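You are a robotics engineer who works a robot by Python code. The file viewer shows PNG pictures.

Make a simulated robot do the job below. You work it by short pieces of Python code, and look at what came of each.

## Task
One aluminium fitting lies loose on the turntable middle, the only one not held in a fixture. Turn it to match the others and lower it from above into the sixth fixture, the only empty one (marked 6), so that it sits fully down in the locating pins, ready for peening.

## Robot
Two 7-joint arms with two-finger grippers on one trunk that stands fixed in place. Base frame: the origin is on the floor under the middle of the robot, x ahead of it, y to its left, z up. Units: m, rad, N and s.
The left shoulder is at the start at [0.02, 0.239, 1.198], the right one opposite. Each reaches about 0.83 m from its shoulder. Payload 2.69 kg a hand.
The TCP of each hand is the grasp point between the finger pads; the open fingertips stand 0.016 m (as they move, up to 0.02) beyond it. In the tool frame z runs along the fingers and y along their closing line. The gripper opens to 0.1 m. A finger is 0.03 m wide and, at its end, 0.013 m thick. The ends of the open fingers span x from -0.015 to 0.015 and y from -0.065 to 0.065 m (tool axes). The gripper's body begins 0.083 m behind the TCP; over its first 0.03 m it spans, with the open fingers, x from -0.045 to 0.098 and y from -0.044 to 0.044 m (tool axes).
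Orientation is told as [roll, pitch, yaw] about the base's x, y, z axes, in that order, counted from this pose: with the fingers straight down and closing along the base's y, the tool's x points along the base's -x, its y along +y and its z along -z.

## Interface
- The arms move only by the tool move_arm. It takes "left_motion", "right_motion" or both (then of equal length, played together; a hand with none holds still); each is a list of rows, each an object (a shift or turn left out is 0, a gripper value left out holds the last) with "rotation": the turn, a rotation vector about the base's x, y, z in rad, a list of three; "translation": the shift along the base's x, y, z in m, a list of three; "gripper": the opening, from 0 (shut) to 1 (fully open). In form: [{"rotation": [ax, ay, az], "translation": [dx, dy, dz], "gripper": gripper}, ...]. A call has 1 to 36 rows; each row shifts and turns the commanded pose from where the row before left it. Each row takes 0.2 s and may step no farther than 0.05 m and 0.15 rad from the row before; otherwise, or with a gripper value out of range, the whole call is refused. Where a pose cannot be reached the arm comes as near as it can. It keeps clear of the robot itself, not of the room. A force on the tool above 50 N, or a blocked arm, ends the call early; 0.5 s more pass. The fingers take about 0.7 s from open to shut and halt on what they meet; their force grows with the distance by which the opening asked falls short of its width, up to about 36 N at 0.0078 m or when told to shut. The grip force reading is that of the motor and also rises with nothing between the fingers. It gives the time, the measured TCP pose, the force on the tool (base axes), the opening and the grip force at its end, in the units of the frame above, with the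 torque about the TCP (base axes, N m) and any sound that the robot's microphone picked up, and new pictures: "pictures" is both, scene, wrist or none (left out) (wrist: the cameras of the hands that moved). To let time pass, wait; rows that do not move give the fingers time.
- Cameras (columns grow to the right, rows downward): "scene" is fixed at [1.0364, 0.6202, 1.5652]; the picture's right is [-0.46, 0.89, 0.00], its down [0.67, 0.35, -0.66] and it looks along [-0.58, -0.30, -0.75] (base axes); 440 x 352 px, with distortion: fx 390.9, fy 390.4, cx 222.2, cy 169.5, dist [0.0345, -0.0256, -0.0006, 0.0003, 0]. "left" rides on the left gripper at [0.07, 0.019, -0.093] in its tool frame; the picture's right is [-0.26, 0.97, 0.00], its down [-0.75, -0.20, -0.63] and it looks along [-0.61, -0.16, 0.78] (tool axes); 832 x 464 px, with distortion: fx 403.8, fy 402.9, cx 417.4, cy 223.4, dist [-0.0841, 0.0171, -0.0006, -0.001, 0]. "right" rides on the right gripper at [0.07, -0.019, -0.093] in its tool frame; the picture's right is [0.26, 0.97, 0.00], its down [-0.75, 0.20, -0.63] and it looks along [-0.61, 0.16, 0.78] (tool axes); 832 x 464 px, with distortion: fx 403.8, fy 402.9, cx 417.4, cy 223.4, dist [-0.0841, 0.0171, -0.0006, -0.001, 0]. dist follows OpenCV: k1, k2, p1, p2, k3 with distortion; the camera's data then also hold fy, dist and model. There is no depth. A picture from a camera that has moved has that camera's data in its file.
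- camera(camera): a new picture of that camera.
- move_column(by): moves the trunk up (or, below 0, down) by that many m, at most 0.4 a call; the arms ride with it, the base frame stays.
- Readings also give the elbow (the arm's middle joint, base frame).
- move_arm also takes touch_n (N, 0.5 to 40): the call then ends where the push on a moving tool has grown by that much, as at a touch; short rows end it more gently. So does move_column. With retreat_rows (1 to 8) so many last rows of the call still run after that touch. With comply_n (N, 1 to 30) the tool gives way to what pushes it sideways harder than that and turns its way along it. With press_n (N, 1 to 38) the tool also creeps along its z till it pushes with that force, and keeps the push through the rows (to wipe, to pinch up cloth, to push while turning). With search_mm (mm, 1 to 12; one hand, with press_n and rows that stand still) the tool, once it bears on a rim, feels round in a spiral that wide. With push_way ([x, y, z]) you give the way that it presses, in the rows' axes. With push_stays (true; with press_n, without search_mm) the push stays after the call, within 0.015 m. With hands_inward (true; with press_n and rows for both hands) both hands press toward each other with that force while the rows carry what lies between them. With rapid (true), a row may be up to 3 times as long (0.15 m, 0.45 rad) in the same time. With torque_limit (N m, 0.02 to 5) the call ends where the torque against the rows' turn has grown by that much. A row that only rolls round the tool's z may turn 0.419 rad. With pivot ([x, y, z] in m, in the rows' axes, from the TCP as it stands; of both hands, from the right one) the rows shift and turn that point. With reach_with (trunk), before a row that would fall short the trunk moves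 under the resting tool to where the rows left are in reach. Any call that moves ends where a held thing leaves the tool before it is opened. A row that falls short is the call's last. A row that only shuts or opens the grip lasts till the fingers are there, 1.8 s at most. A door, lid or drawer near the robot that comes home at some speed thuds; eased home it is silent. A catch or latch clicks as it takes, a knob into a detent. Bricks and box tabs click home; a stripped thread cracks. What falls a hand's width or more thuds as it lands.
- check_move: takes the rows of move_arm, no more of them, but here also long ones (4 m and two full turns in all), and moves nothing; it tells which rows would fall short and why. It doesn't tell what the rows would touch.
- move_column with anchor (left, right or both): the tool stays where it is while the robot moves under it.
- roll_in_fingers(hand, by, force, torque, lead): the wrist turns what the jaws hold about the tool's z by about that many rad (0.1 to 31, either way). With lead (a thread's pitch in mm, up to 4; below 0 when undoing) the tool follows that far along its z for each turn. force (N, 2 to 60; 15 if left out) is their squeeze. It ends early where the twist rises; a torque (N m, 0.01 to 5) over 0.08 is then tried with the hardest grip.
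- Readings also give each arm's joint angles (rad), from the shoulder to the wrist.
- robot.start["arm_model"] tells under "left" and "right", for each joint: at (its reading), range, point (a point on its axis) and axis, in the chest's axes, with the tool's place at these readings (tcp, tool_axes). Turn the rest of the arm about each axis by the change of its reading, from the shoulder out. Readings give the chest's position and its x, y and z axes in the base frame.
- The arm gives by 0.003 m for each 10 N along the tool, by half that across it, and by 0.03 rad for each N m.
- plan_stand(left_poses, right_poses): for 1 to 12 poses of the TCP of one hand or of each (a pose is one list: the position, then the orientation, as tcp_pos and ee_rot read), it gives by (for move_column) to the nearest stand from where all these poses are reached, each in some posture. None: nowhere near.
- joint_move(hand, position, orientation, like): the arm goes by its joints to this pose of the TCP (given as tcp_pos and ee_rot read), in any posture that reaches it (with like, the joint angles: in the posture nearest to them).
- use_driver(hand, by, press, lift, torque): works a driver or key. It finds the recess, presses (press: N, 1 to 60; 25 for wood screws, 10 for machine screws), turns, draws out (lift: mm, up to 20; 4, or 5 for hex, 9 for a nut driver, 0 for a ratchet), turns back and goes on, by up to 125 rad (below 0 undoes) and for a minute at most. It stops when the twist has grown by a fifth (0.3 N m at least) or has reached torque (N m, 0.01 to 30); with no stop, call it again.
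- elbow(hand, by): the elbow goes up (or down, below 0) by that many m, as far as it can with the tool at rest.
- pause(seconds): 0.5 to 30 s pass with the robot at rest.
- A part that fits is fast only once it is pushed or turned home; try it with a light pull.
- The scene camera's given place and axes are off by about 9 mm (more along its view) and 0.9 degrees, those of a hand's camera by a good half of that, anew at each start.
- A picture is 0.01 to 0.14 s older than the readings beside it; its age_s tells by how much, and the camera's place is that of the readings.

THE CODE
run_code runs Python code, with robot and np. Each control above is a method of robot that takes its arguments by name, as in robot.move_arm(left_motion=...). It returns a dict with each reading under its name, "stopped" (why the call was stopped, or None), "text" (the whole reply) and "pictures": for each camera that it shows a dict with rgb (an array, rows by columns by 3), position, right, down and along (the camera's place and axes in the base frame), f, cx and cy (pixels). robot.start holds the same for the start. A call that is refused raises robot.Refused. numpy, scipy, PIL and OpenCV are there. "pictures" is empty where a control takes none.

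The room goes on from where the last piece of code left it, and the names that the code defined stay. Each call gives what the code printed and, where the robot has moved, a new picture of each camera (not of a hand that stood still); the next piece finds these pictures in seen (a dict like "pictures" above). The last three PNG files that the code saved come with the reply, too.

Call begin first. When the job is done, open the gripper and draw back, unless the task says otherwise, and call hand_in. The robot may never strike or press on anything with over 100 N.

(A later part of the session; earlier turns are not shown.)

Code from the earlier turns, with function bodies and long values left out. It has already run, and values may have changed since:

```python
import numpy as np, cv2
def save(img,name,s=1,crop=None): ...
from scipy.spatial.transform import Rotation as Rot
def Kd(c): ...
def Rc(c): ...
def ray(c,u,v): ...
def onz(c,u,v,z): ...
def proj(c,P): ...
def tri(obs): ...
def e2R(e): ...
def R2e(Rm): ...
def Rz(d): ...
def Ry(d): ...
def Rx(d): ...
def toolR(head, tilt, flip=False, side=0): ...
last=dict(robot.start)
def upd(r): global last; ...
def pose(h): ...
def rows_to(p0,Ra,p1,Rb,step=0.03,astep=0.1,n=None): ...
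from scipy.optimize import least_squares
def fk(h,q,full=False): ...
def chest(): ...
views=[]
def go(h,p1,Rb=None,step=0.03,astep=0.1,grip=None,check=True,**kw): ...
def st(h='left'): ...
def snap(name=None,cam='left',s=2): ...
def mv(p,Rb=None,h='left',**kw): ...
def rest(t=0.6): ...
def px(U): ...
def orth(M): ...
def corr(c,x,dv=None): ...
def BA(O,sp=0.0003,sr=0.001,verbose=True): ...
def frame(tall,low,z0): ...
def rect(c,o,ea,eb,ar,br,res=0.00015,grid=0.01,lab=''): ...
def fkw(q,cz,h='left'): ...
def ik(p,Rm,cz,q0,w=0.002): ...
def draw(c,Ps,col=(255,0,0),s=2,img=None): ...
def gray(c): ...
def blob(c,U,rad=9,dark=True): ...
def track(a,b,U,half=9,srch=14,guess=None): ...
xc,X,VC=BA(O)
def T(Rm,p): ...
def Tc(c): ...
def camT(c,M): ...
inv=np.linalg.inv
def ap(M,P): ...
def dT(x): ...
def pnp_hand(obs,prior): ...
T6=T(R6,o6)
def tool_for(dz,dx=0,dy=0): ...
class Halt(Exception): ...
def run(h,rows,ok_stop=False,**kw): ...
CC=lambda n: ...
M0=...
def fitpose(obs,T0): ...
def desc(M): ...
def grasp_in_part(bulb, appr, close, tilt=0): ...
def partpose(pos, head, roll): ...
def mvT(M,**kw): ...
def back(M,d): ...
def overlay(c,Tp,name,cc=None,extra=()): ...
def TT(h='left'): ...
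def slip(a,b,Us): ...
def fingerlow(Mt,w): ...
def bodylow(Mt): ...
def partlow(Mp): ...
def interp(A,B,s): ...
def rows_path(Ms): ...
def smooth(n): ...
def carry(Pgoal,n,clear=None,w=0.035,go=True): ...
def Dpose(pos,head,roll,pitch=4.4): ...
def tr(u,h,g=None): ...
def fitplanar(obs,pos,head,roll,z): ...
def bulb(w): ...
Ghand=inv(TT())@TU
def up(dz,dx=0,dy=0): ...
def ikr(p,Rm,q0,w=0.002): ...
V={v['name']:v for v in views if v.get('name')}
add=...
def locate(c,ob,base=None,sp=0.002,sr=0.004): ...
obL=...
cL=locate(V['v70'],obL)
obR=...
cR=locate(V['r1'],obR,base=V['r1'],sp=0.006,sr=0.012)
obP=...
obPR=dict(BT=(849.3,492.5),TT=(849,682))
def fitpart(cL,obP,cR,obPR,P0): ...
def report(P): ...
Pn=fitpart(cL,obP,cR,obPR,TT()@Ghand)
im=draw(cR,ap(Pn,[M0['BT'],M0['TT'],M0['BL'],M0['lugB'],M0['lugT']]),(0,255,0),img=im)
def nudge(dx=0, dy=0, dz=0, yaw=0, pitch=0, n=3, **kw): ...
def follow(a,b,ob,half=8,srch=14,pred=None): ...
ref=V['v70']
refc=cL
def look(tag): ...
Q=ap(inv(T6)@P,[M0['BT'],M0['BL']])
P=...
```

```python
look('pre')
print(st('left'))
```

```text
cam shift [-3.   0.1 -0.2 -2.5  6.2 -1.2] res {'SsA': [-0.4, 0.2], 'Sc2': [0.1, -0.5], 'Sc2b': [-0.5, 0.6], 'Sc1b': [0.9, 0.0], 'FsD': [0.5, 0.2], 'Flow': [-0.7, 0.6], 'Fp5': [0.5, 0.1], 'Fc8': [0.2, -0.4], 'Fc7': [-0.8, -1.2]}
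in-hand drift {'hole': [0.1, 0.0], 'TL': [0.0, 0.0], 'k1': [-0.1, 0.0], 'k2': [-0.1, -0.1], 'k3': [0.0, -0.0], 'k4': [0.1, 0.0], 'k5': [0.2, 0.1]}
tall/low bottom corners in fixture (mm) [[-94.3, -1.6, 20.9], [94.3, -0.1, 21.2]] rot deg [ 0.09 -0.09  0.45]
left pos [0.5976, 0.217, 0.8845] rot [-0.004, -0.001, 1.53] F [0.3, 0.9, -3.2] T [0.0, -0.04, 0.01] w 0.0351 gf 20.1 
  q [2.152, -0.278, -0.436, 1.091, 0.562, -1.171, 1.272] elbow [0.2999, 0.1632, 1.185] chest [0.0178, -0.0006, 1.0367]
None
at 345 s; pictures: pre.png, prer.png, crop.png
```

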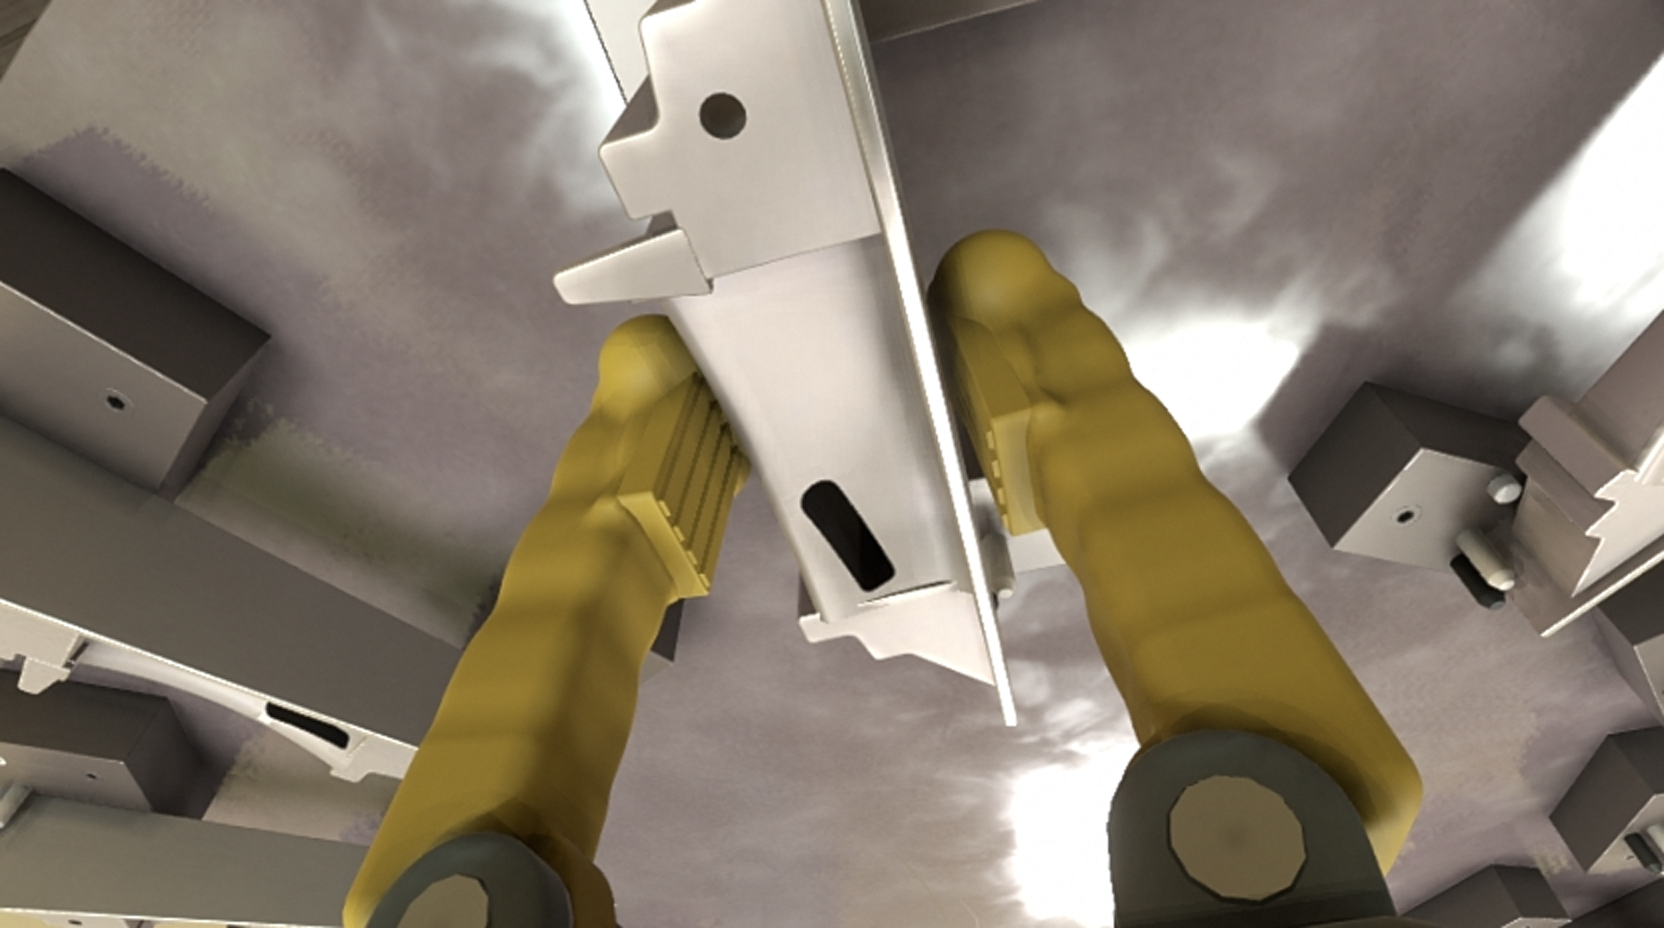

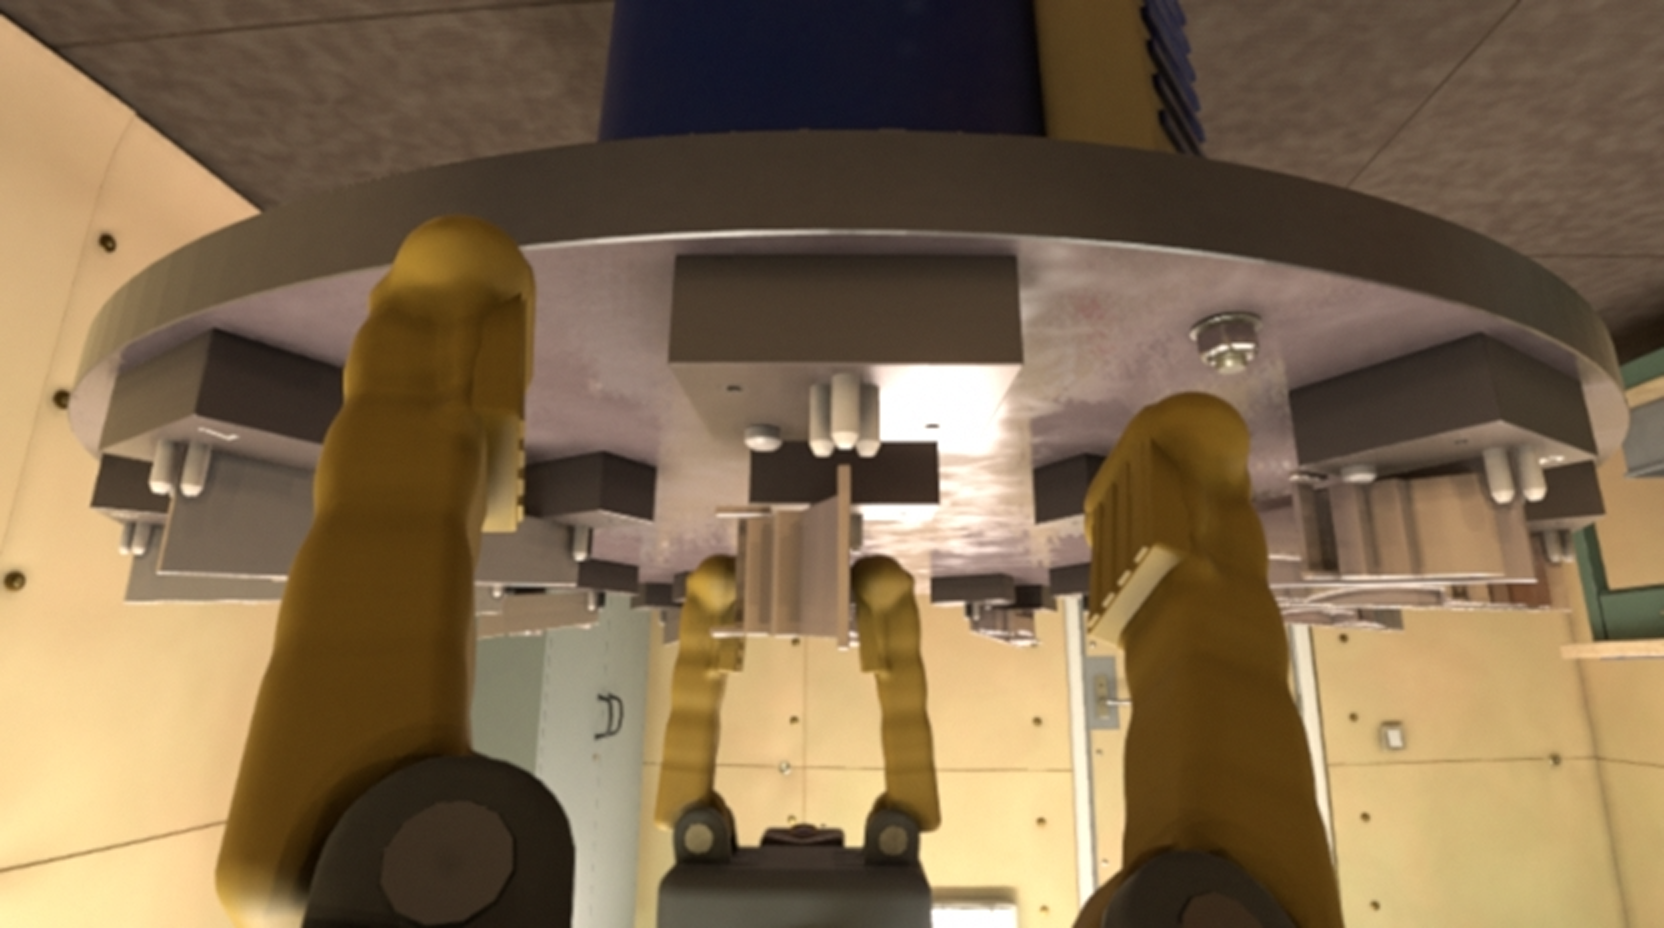

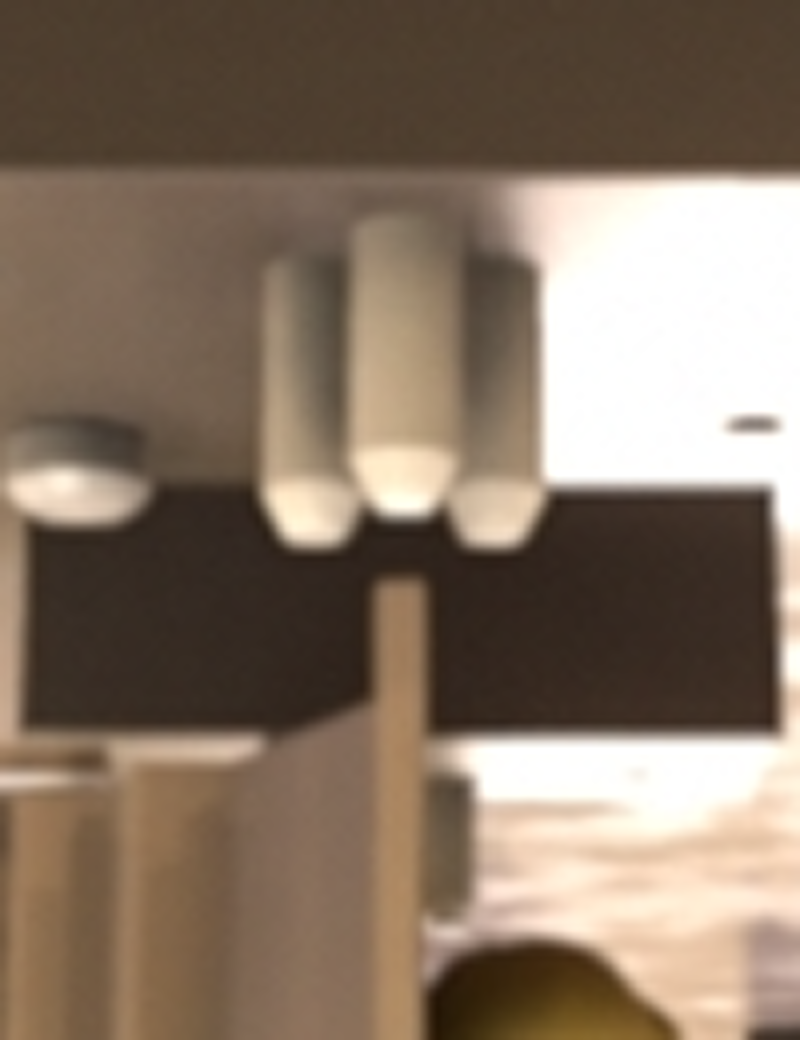

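```python
r=run('left',[{'translation':[0,0,-0.001]}]*9,ok_stop=True,touch_n=3)
rest(); st('left'); print(last.get('left_mean force'))
P=look('d1')
```

```text
left pos [0.5975, 0.2184, 0.8745] rot [-0.004, -0.001, 1.53] F [-0.6, 0.7, -2.6] T [0.01, -0.02, -0.03] w 0.0351 gf 20.2 
  q [2.138, -0.278, -0.433, 1.094, 0.564, -1.152, 1.272] elbow [0.2978, 0.1599, 1.1836] chest [0.0178, -0.0006, 1.0367]
[0.06, 0.08, -2.92]
cam shift [-1.2 -1.2  0.6 -3.9  1.6 -0.8] res {'SsA': [-0.1, 0.6], 'Sc2': [-0.1, -0.1], 'Sc2b': [-0.4, 0.8], 'Sc1b': [2.4, -4.8], 'FsD': [0.3, 0.3], 'Flow': [-0.1, -0.1], 'Fp5': [0.3, 0.3], 'Fc8': [-0.0, -0.2], 'Fc7': [-1.3, -1.2]}
in-hand drift {'hole': [0.1, -0.0], 'TL': [-0.1, -0.1], 'k1': [-0.1, 0.1], 'k2': [-0.2, -0.0], 'k3': [-0.1, -0.0], 'k4': [0.1, 0.0], 'k5': [0.1, -0.1]}
tall/low bottom corners in fixture (mm) [[-94.5, -0.8, 11.2], [94.1, 0.2, 11.9]] rot deg [-0.12 -0.2   0.3 ]
at 348 s; pictures: scene, left, d1.png, d1r.png, crop.png
```

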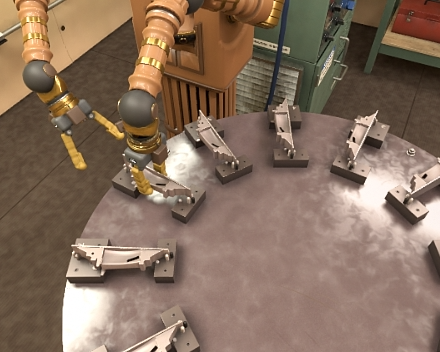

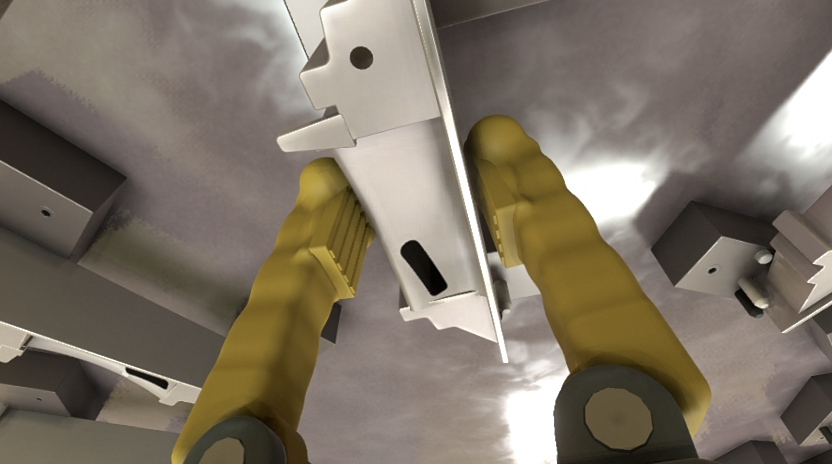

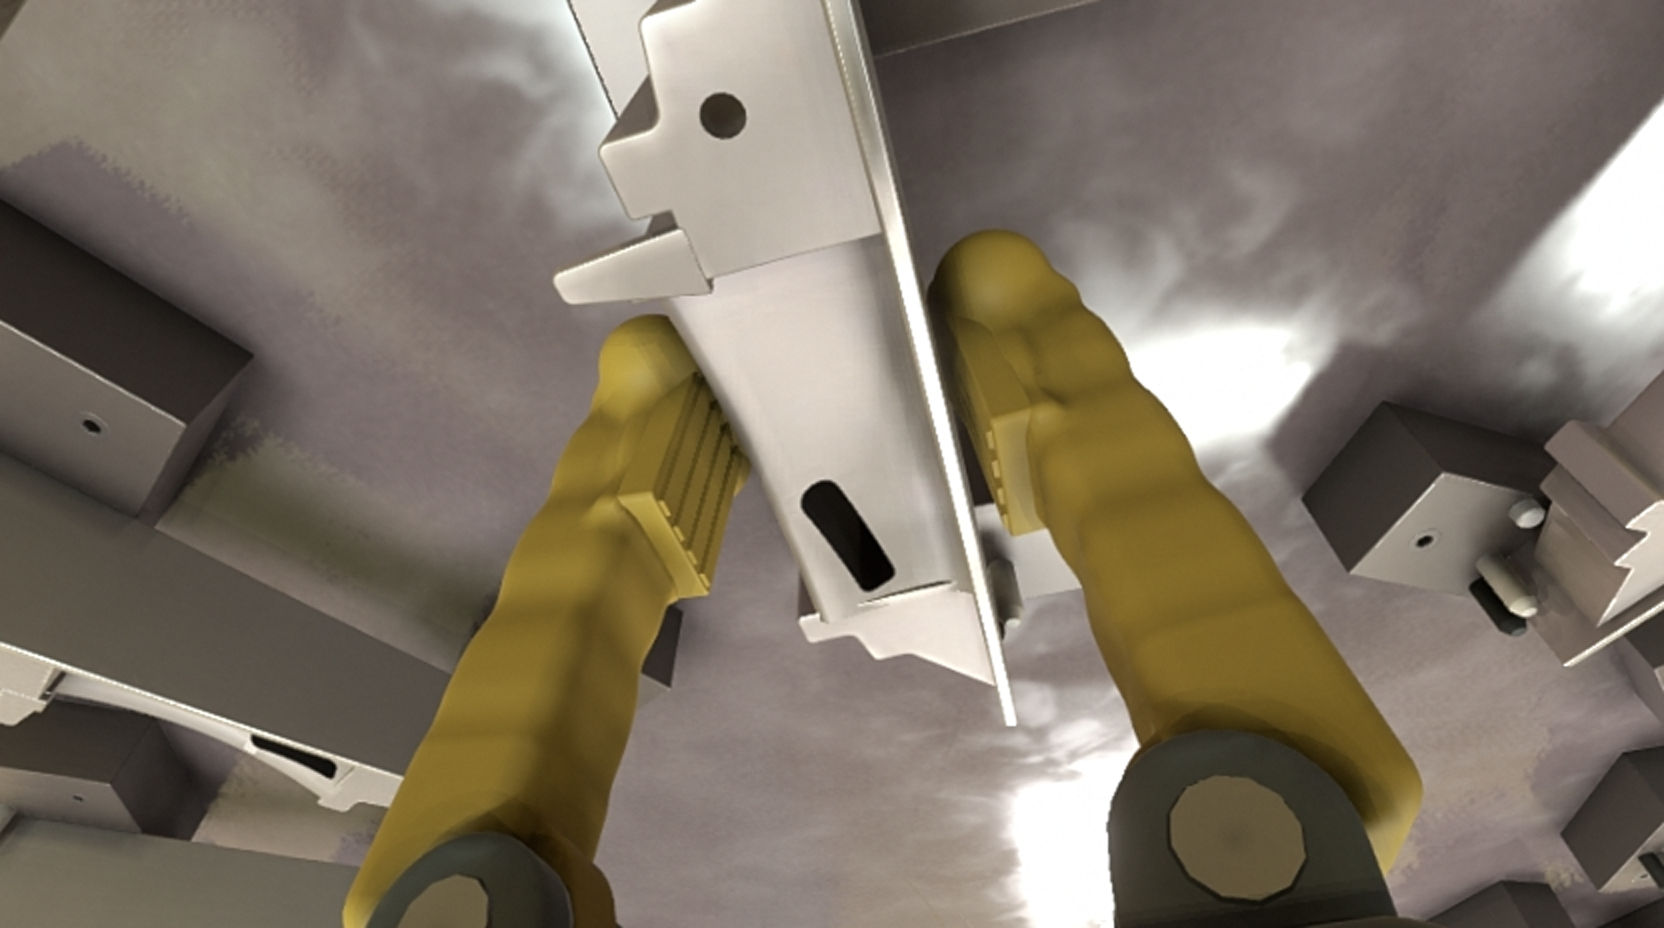

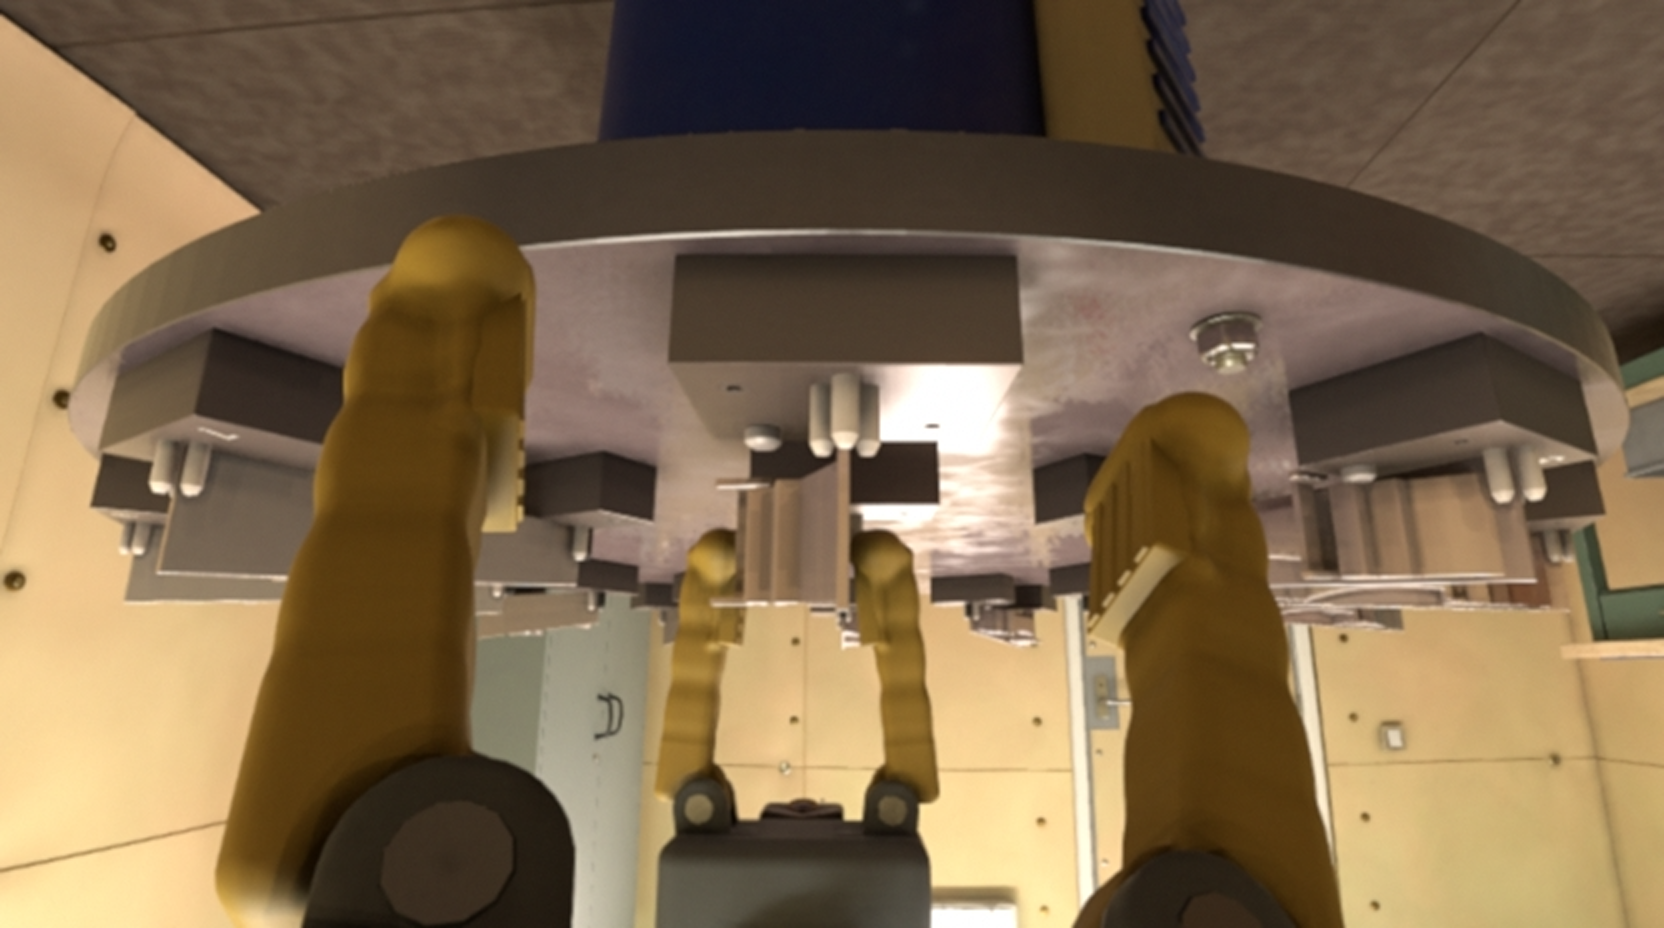

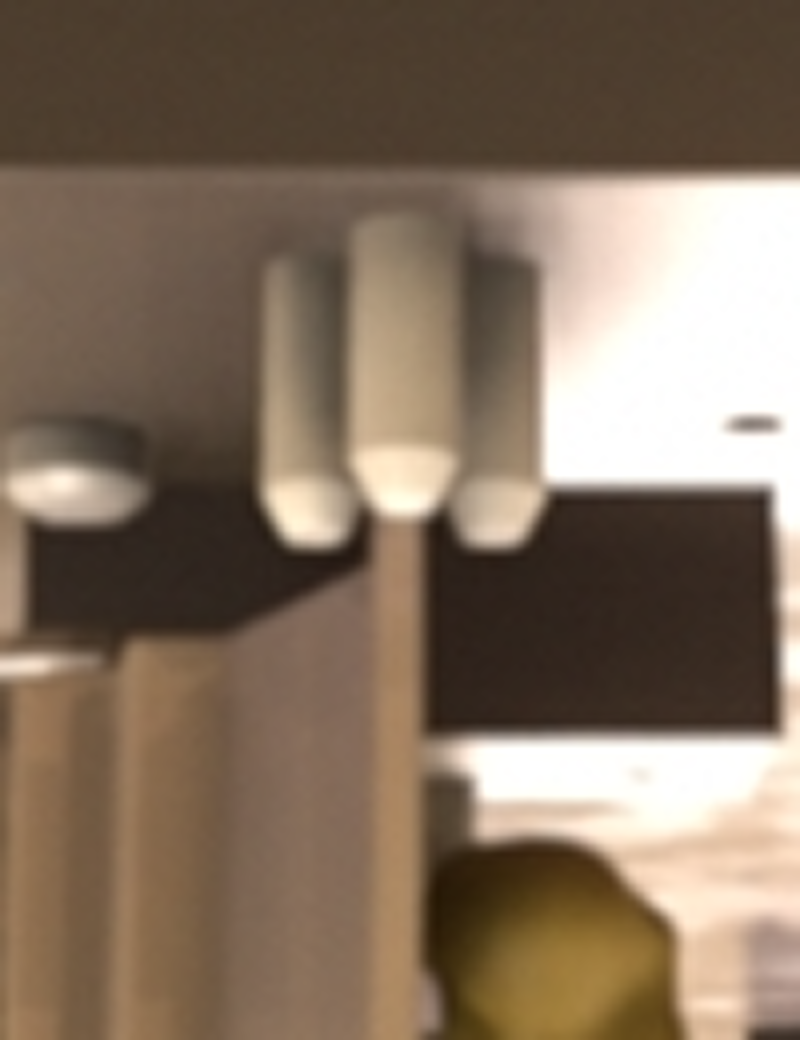

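```python
r=run('left',[{'translation':[0,0,-0.001]}]*7,ok_stop=True,touch_n=3)
rest(); st('left'); print(last.get('left_mean force'))
if not r['stopped']:
    r=run('left',[{'translation':[0,0,-0.0005]}]*14,ok_stop=True,touch_n=3)
    rest(); st('left'); print(last.get('left_mean force'))
P=look('d2')
```

```text
left pos [0.5974, 0.219, 0.8685] rot [-0.004, -0.001, 1.53] F [-0.4, -1.2, -3.2] T [0.02, -0.02, 0.01] w 0.0351 gf 20.7 
  q [2.128, -0.278, -0.429, 1.096, 0.565, -1.14, 1.271] elbow [0.2993, 0.1599, 1.1813] chest [0.0178, -0.0006, 1.0367]
[-0.02, -0.45, -2.72]
left pos [0.5978, 0.2174, 0.8625] rot [-0.004, -0.001, 1.53] F [1.3, -0.1, 0.1] T [0.06, 0.0, 0.0] w 0.0351 gf 19.8 
  q [2.119, -0.278, -0.429, 1.098, 0.565, -1.129, 1.271] elbow [0.3045, 0.1636, 1.179] chest [0.0176, -0.0007, 1.0367]
[0.36, 0.38, -0.27]
cam shift [-0.5 -0.8 -0.7 -4.5  1.  -1.3] res {'SsA': [-0.2, 0.4], 'Sc2': [-0.1, -0.0], 'Sc2b': [-0.4, 1.0], 'Sc1b': [4.5, -2.1], 'FsD': [0.2, 0.2], 'Flow': [0.1, -0.2], 'Fp5': [0.0, 0.3], 'Fc8': [0.2, -0.0], 'Fc7': [-1.7, -1.5]}
in-hand drift {'hole': [0.3, -0.3], 'TL': [-0.1, 0.1], 'k1': [-0.4, 0.3], 'k2': [-0.3, 0.1], 'k3': [-0.1, 0.0], 'k4': [-0.2, -0.3], 'k5': [0.0, -0.4]}
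tall/low bottom corners in fixture (mm) [[-94.7, -1.0, -1.1], [93.9, -0.0, -0.2]] rot deg [-0.12 -0.26  0.28]
at 354 s; pictures: scene, left, d2.png, d2r.png, crop.png
```

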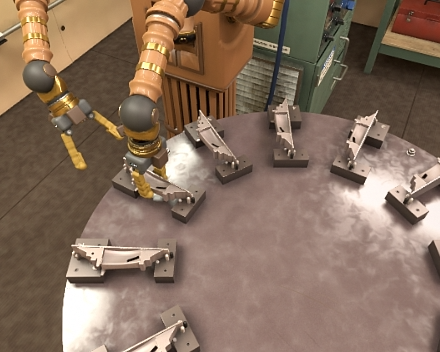

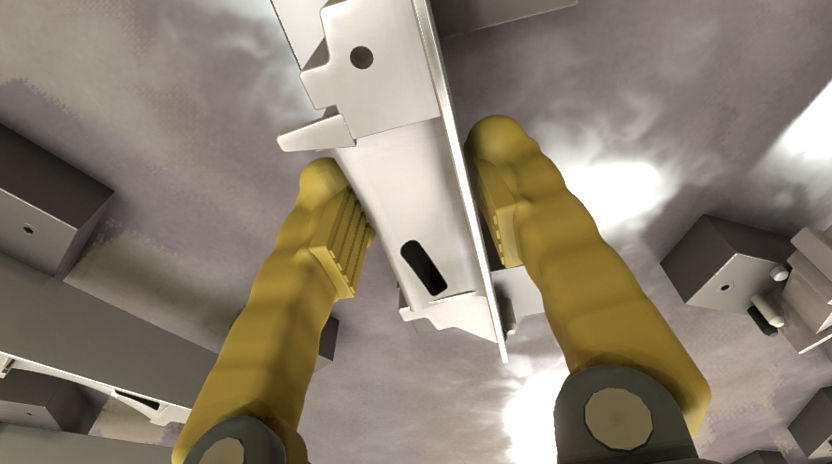

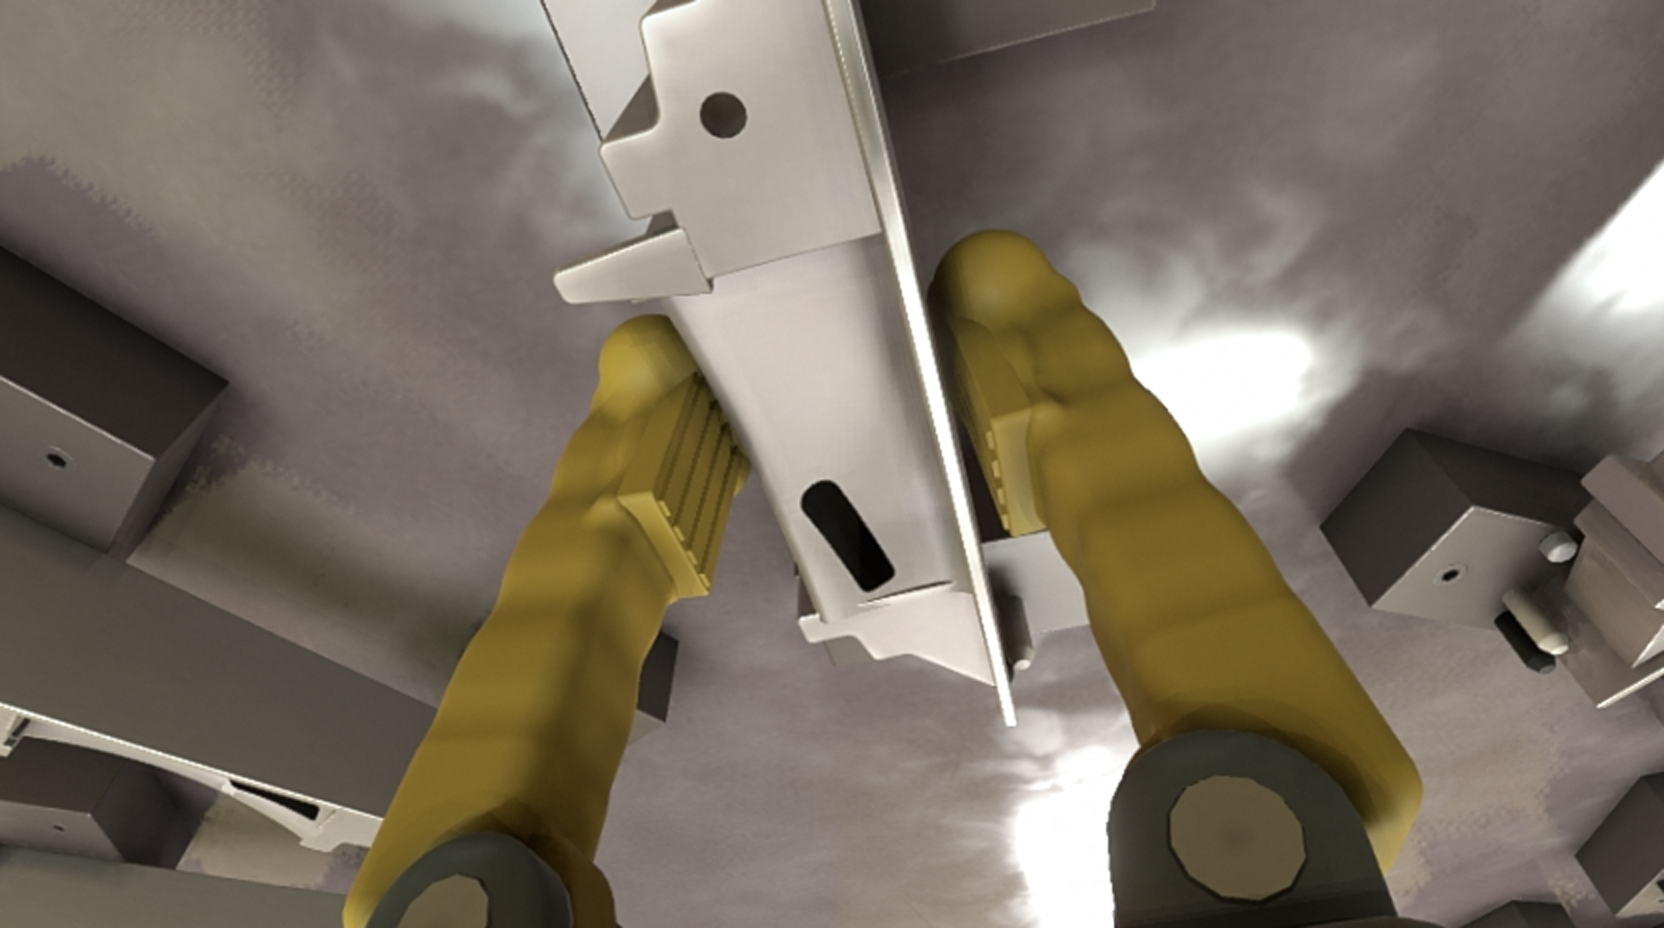

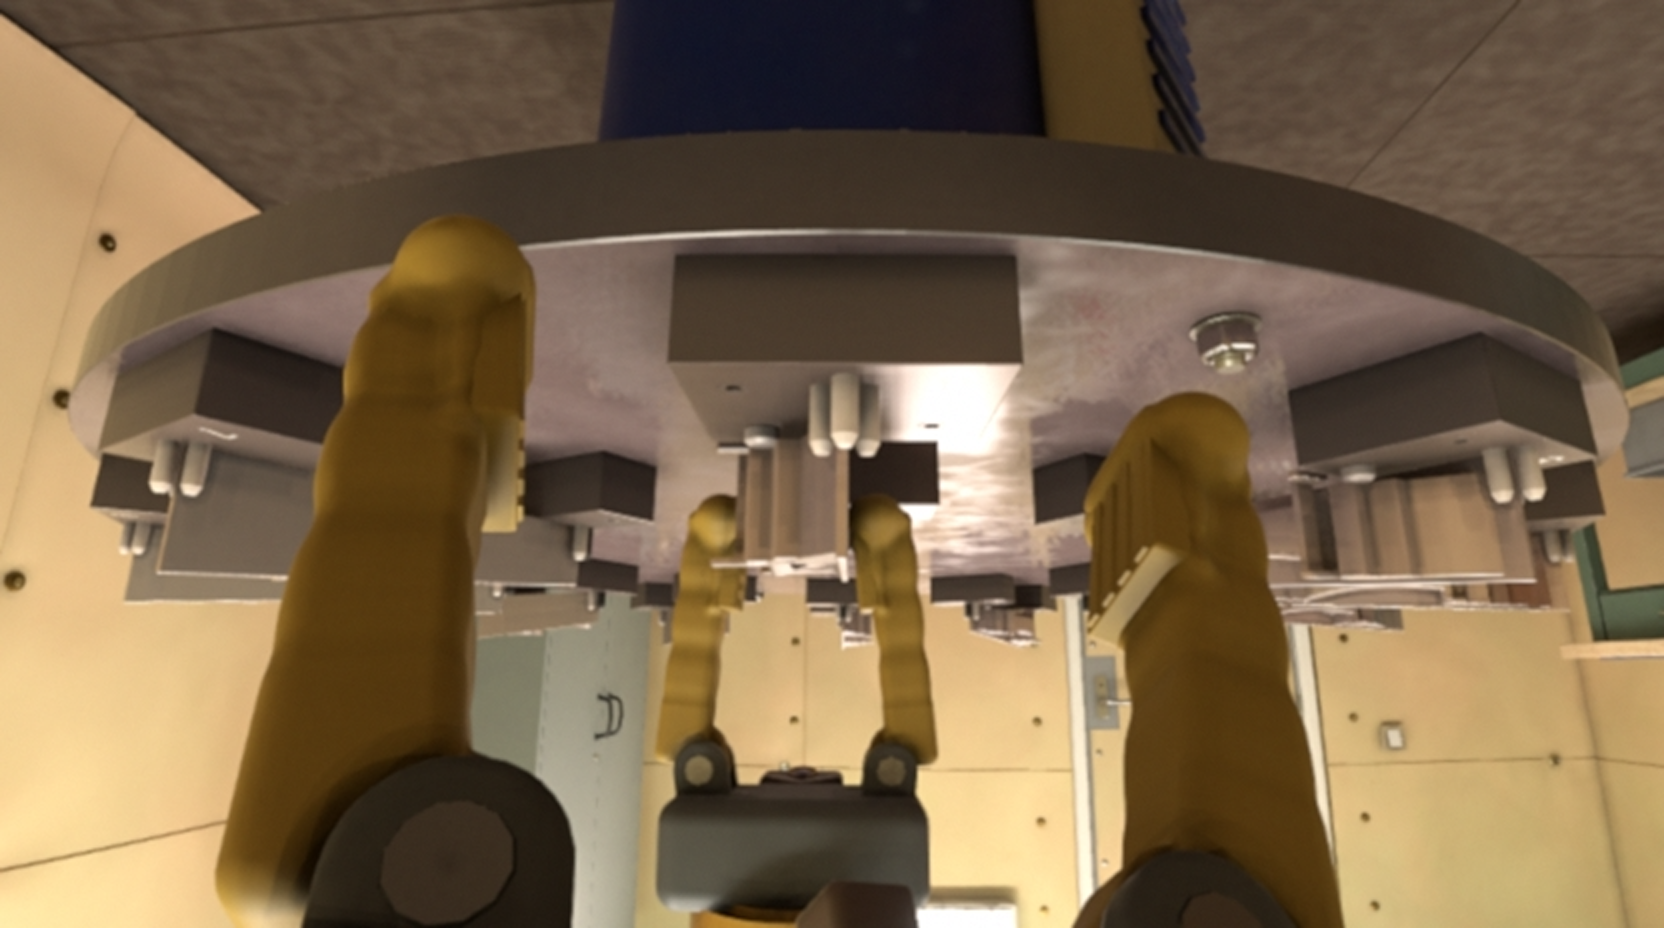

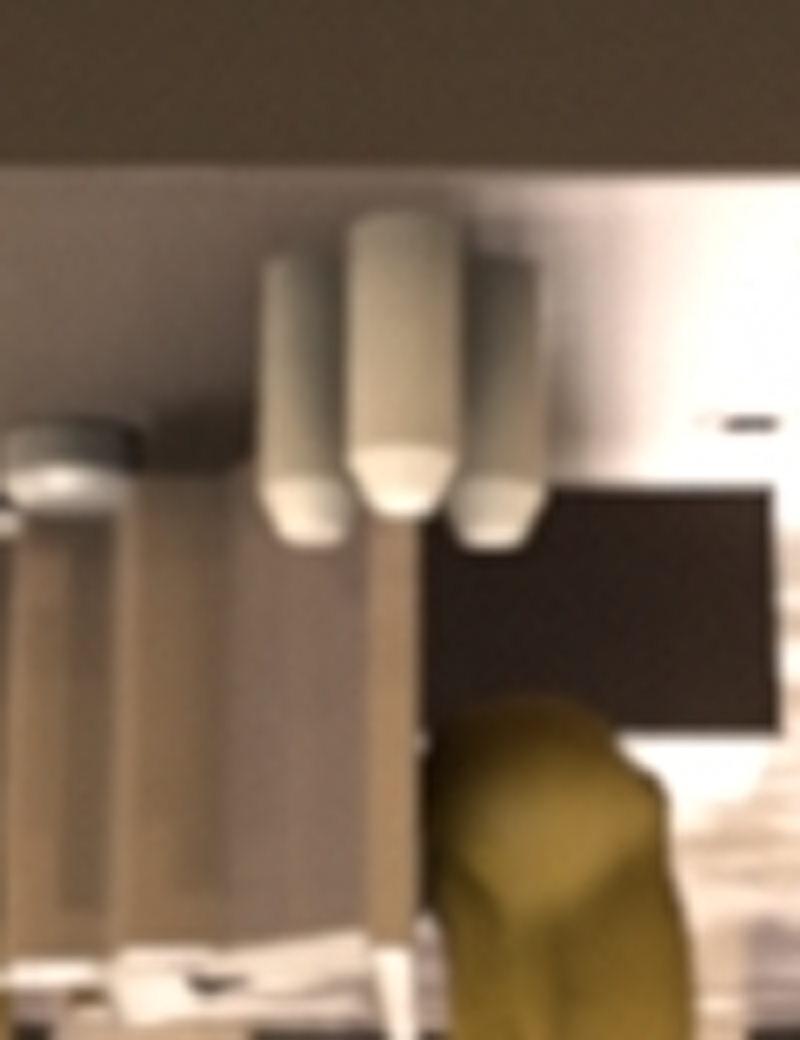

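```python
r=run('left',[{'gripper':0.35},{'gripper':0.39},{'gripper':0.43},{'gripper':0.48},{'gripper':0.54},{'gripper':0.6},{}])
rest(); st('left'); print(last.get('left_mean force'))
P=look('rel')
```

```text
left pos [0.5966, 0.2178, 0.8618] rot [0.001, 0.0, 1.527] F [-0.6, 0.2, -0.5] T [-0.01, 0.0, -0.02] w 0.0596 gf 0.1 
  q [2.114, -0.276, -0.428, 1.091, 0.562, -1.133, 1.271] elbow [0.3033, 0.1634, 1.1771] chest [0.0176, -0.0007, 1.0367]
[-0.39, -0.24, -0.28]
cam shift [-1.  -0.5 -1.4 -6.   1.7 -1.2] res {'SsA': [-0.2, 0.5], 'Sc2': [-0.1, -0.0], 'Sc2b': [-0.6, 0.9], 'Sc1b': [6.9, -3.8], 'FsD': [0.6, 0.1], 'Flow': [-0.2, -0.1], 'Fp5': [0.5, 0.3], 'Fc8': [-0.1, -0.0], 'Fc7': [-1.3, -1.6]}
in-hand drift {'hole': [-3.2, 2.3], 'TL': [0.2, 2.9], 'k1': [-0.8, 3.3], 'k2': [-1.0, 3.4], 'k3': [-1.0, 4.0], 'k4': [-4.0, 2.0], 'k5': [-4.0, 2.0]}
tall/low bottom corners in fixture (mm) [[-94.6, -0.4, -2.8], [94.0, -0.1, -1.8]] rot deg [ 0.22 -0.28  0.09]
at 357 s; pictures: scene, left, rel.png, relr.png, crop.png
```

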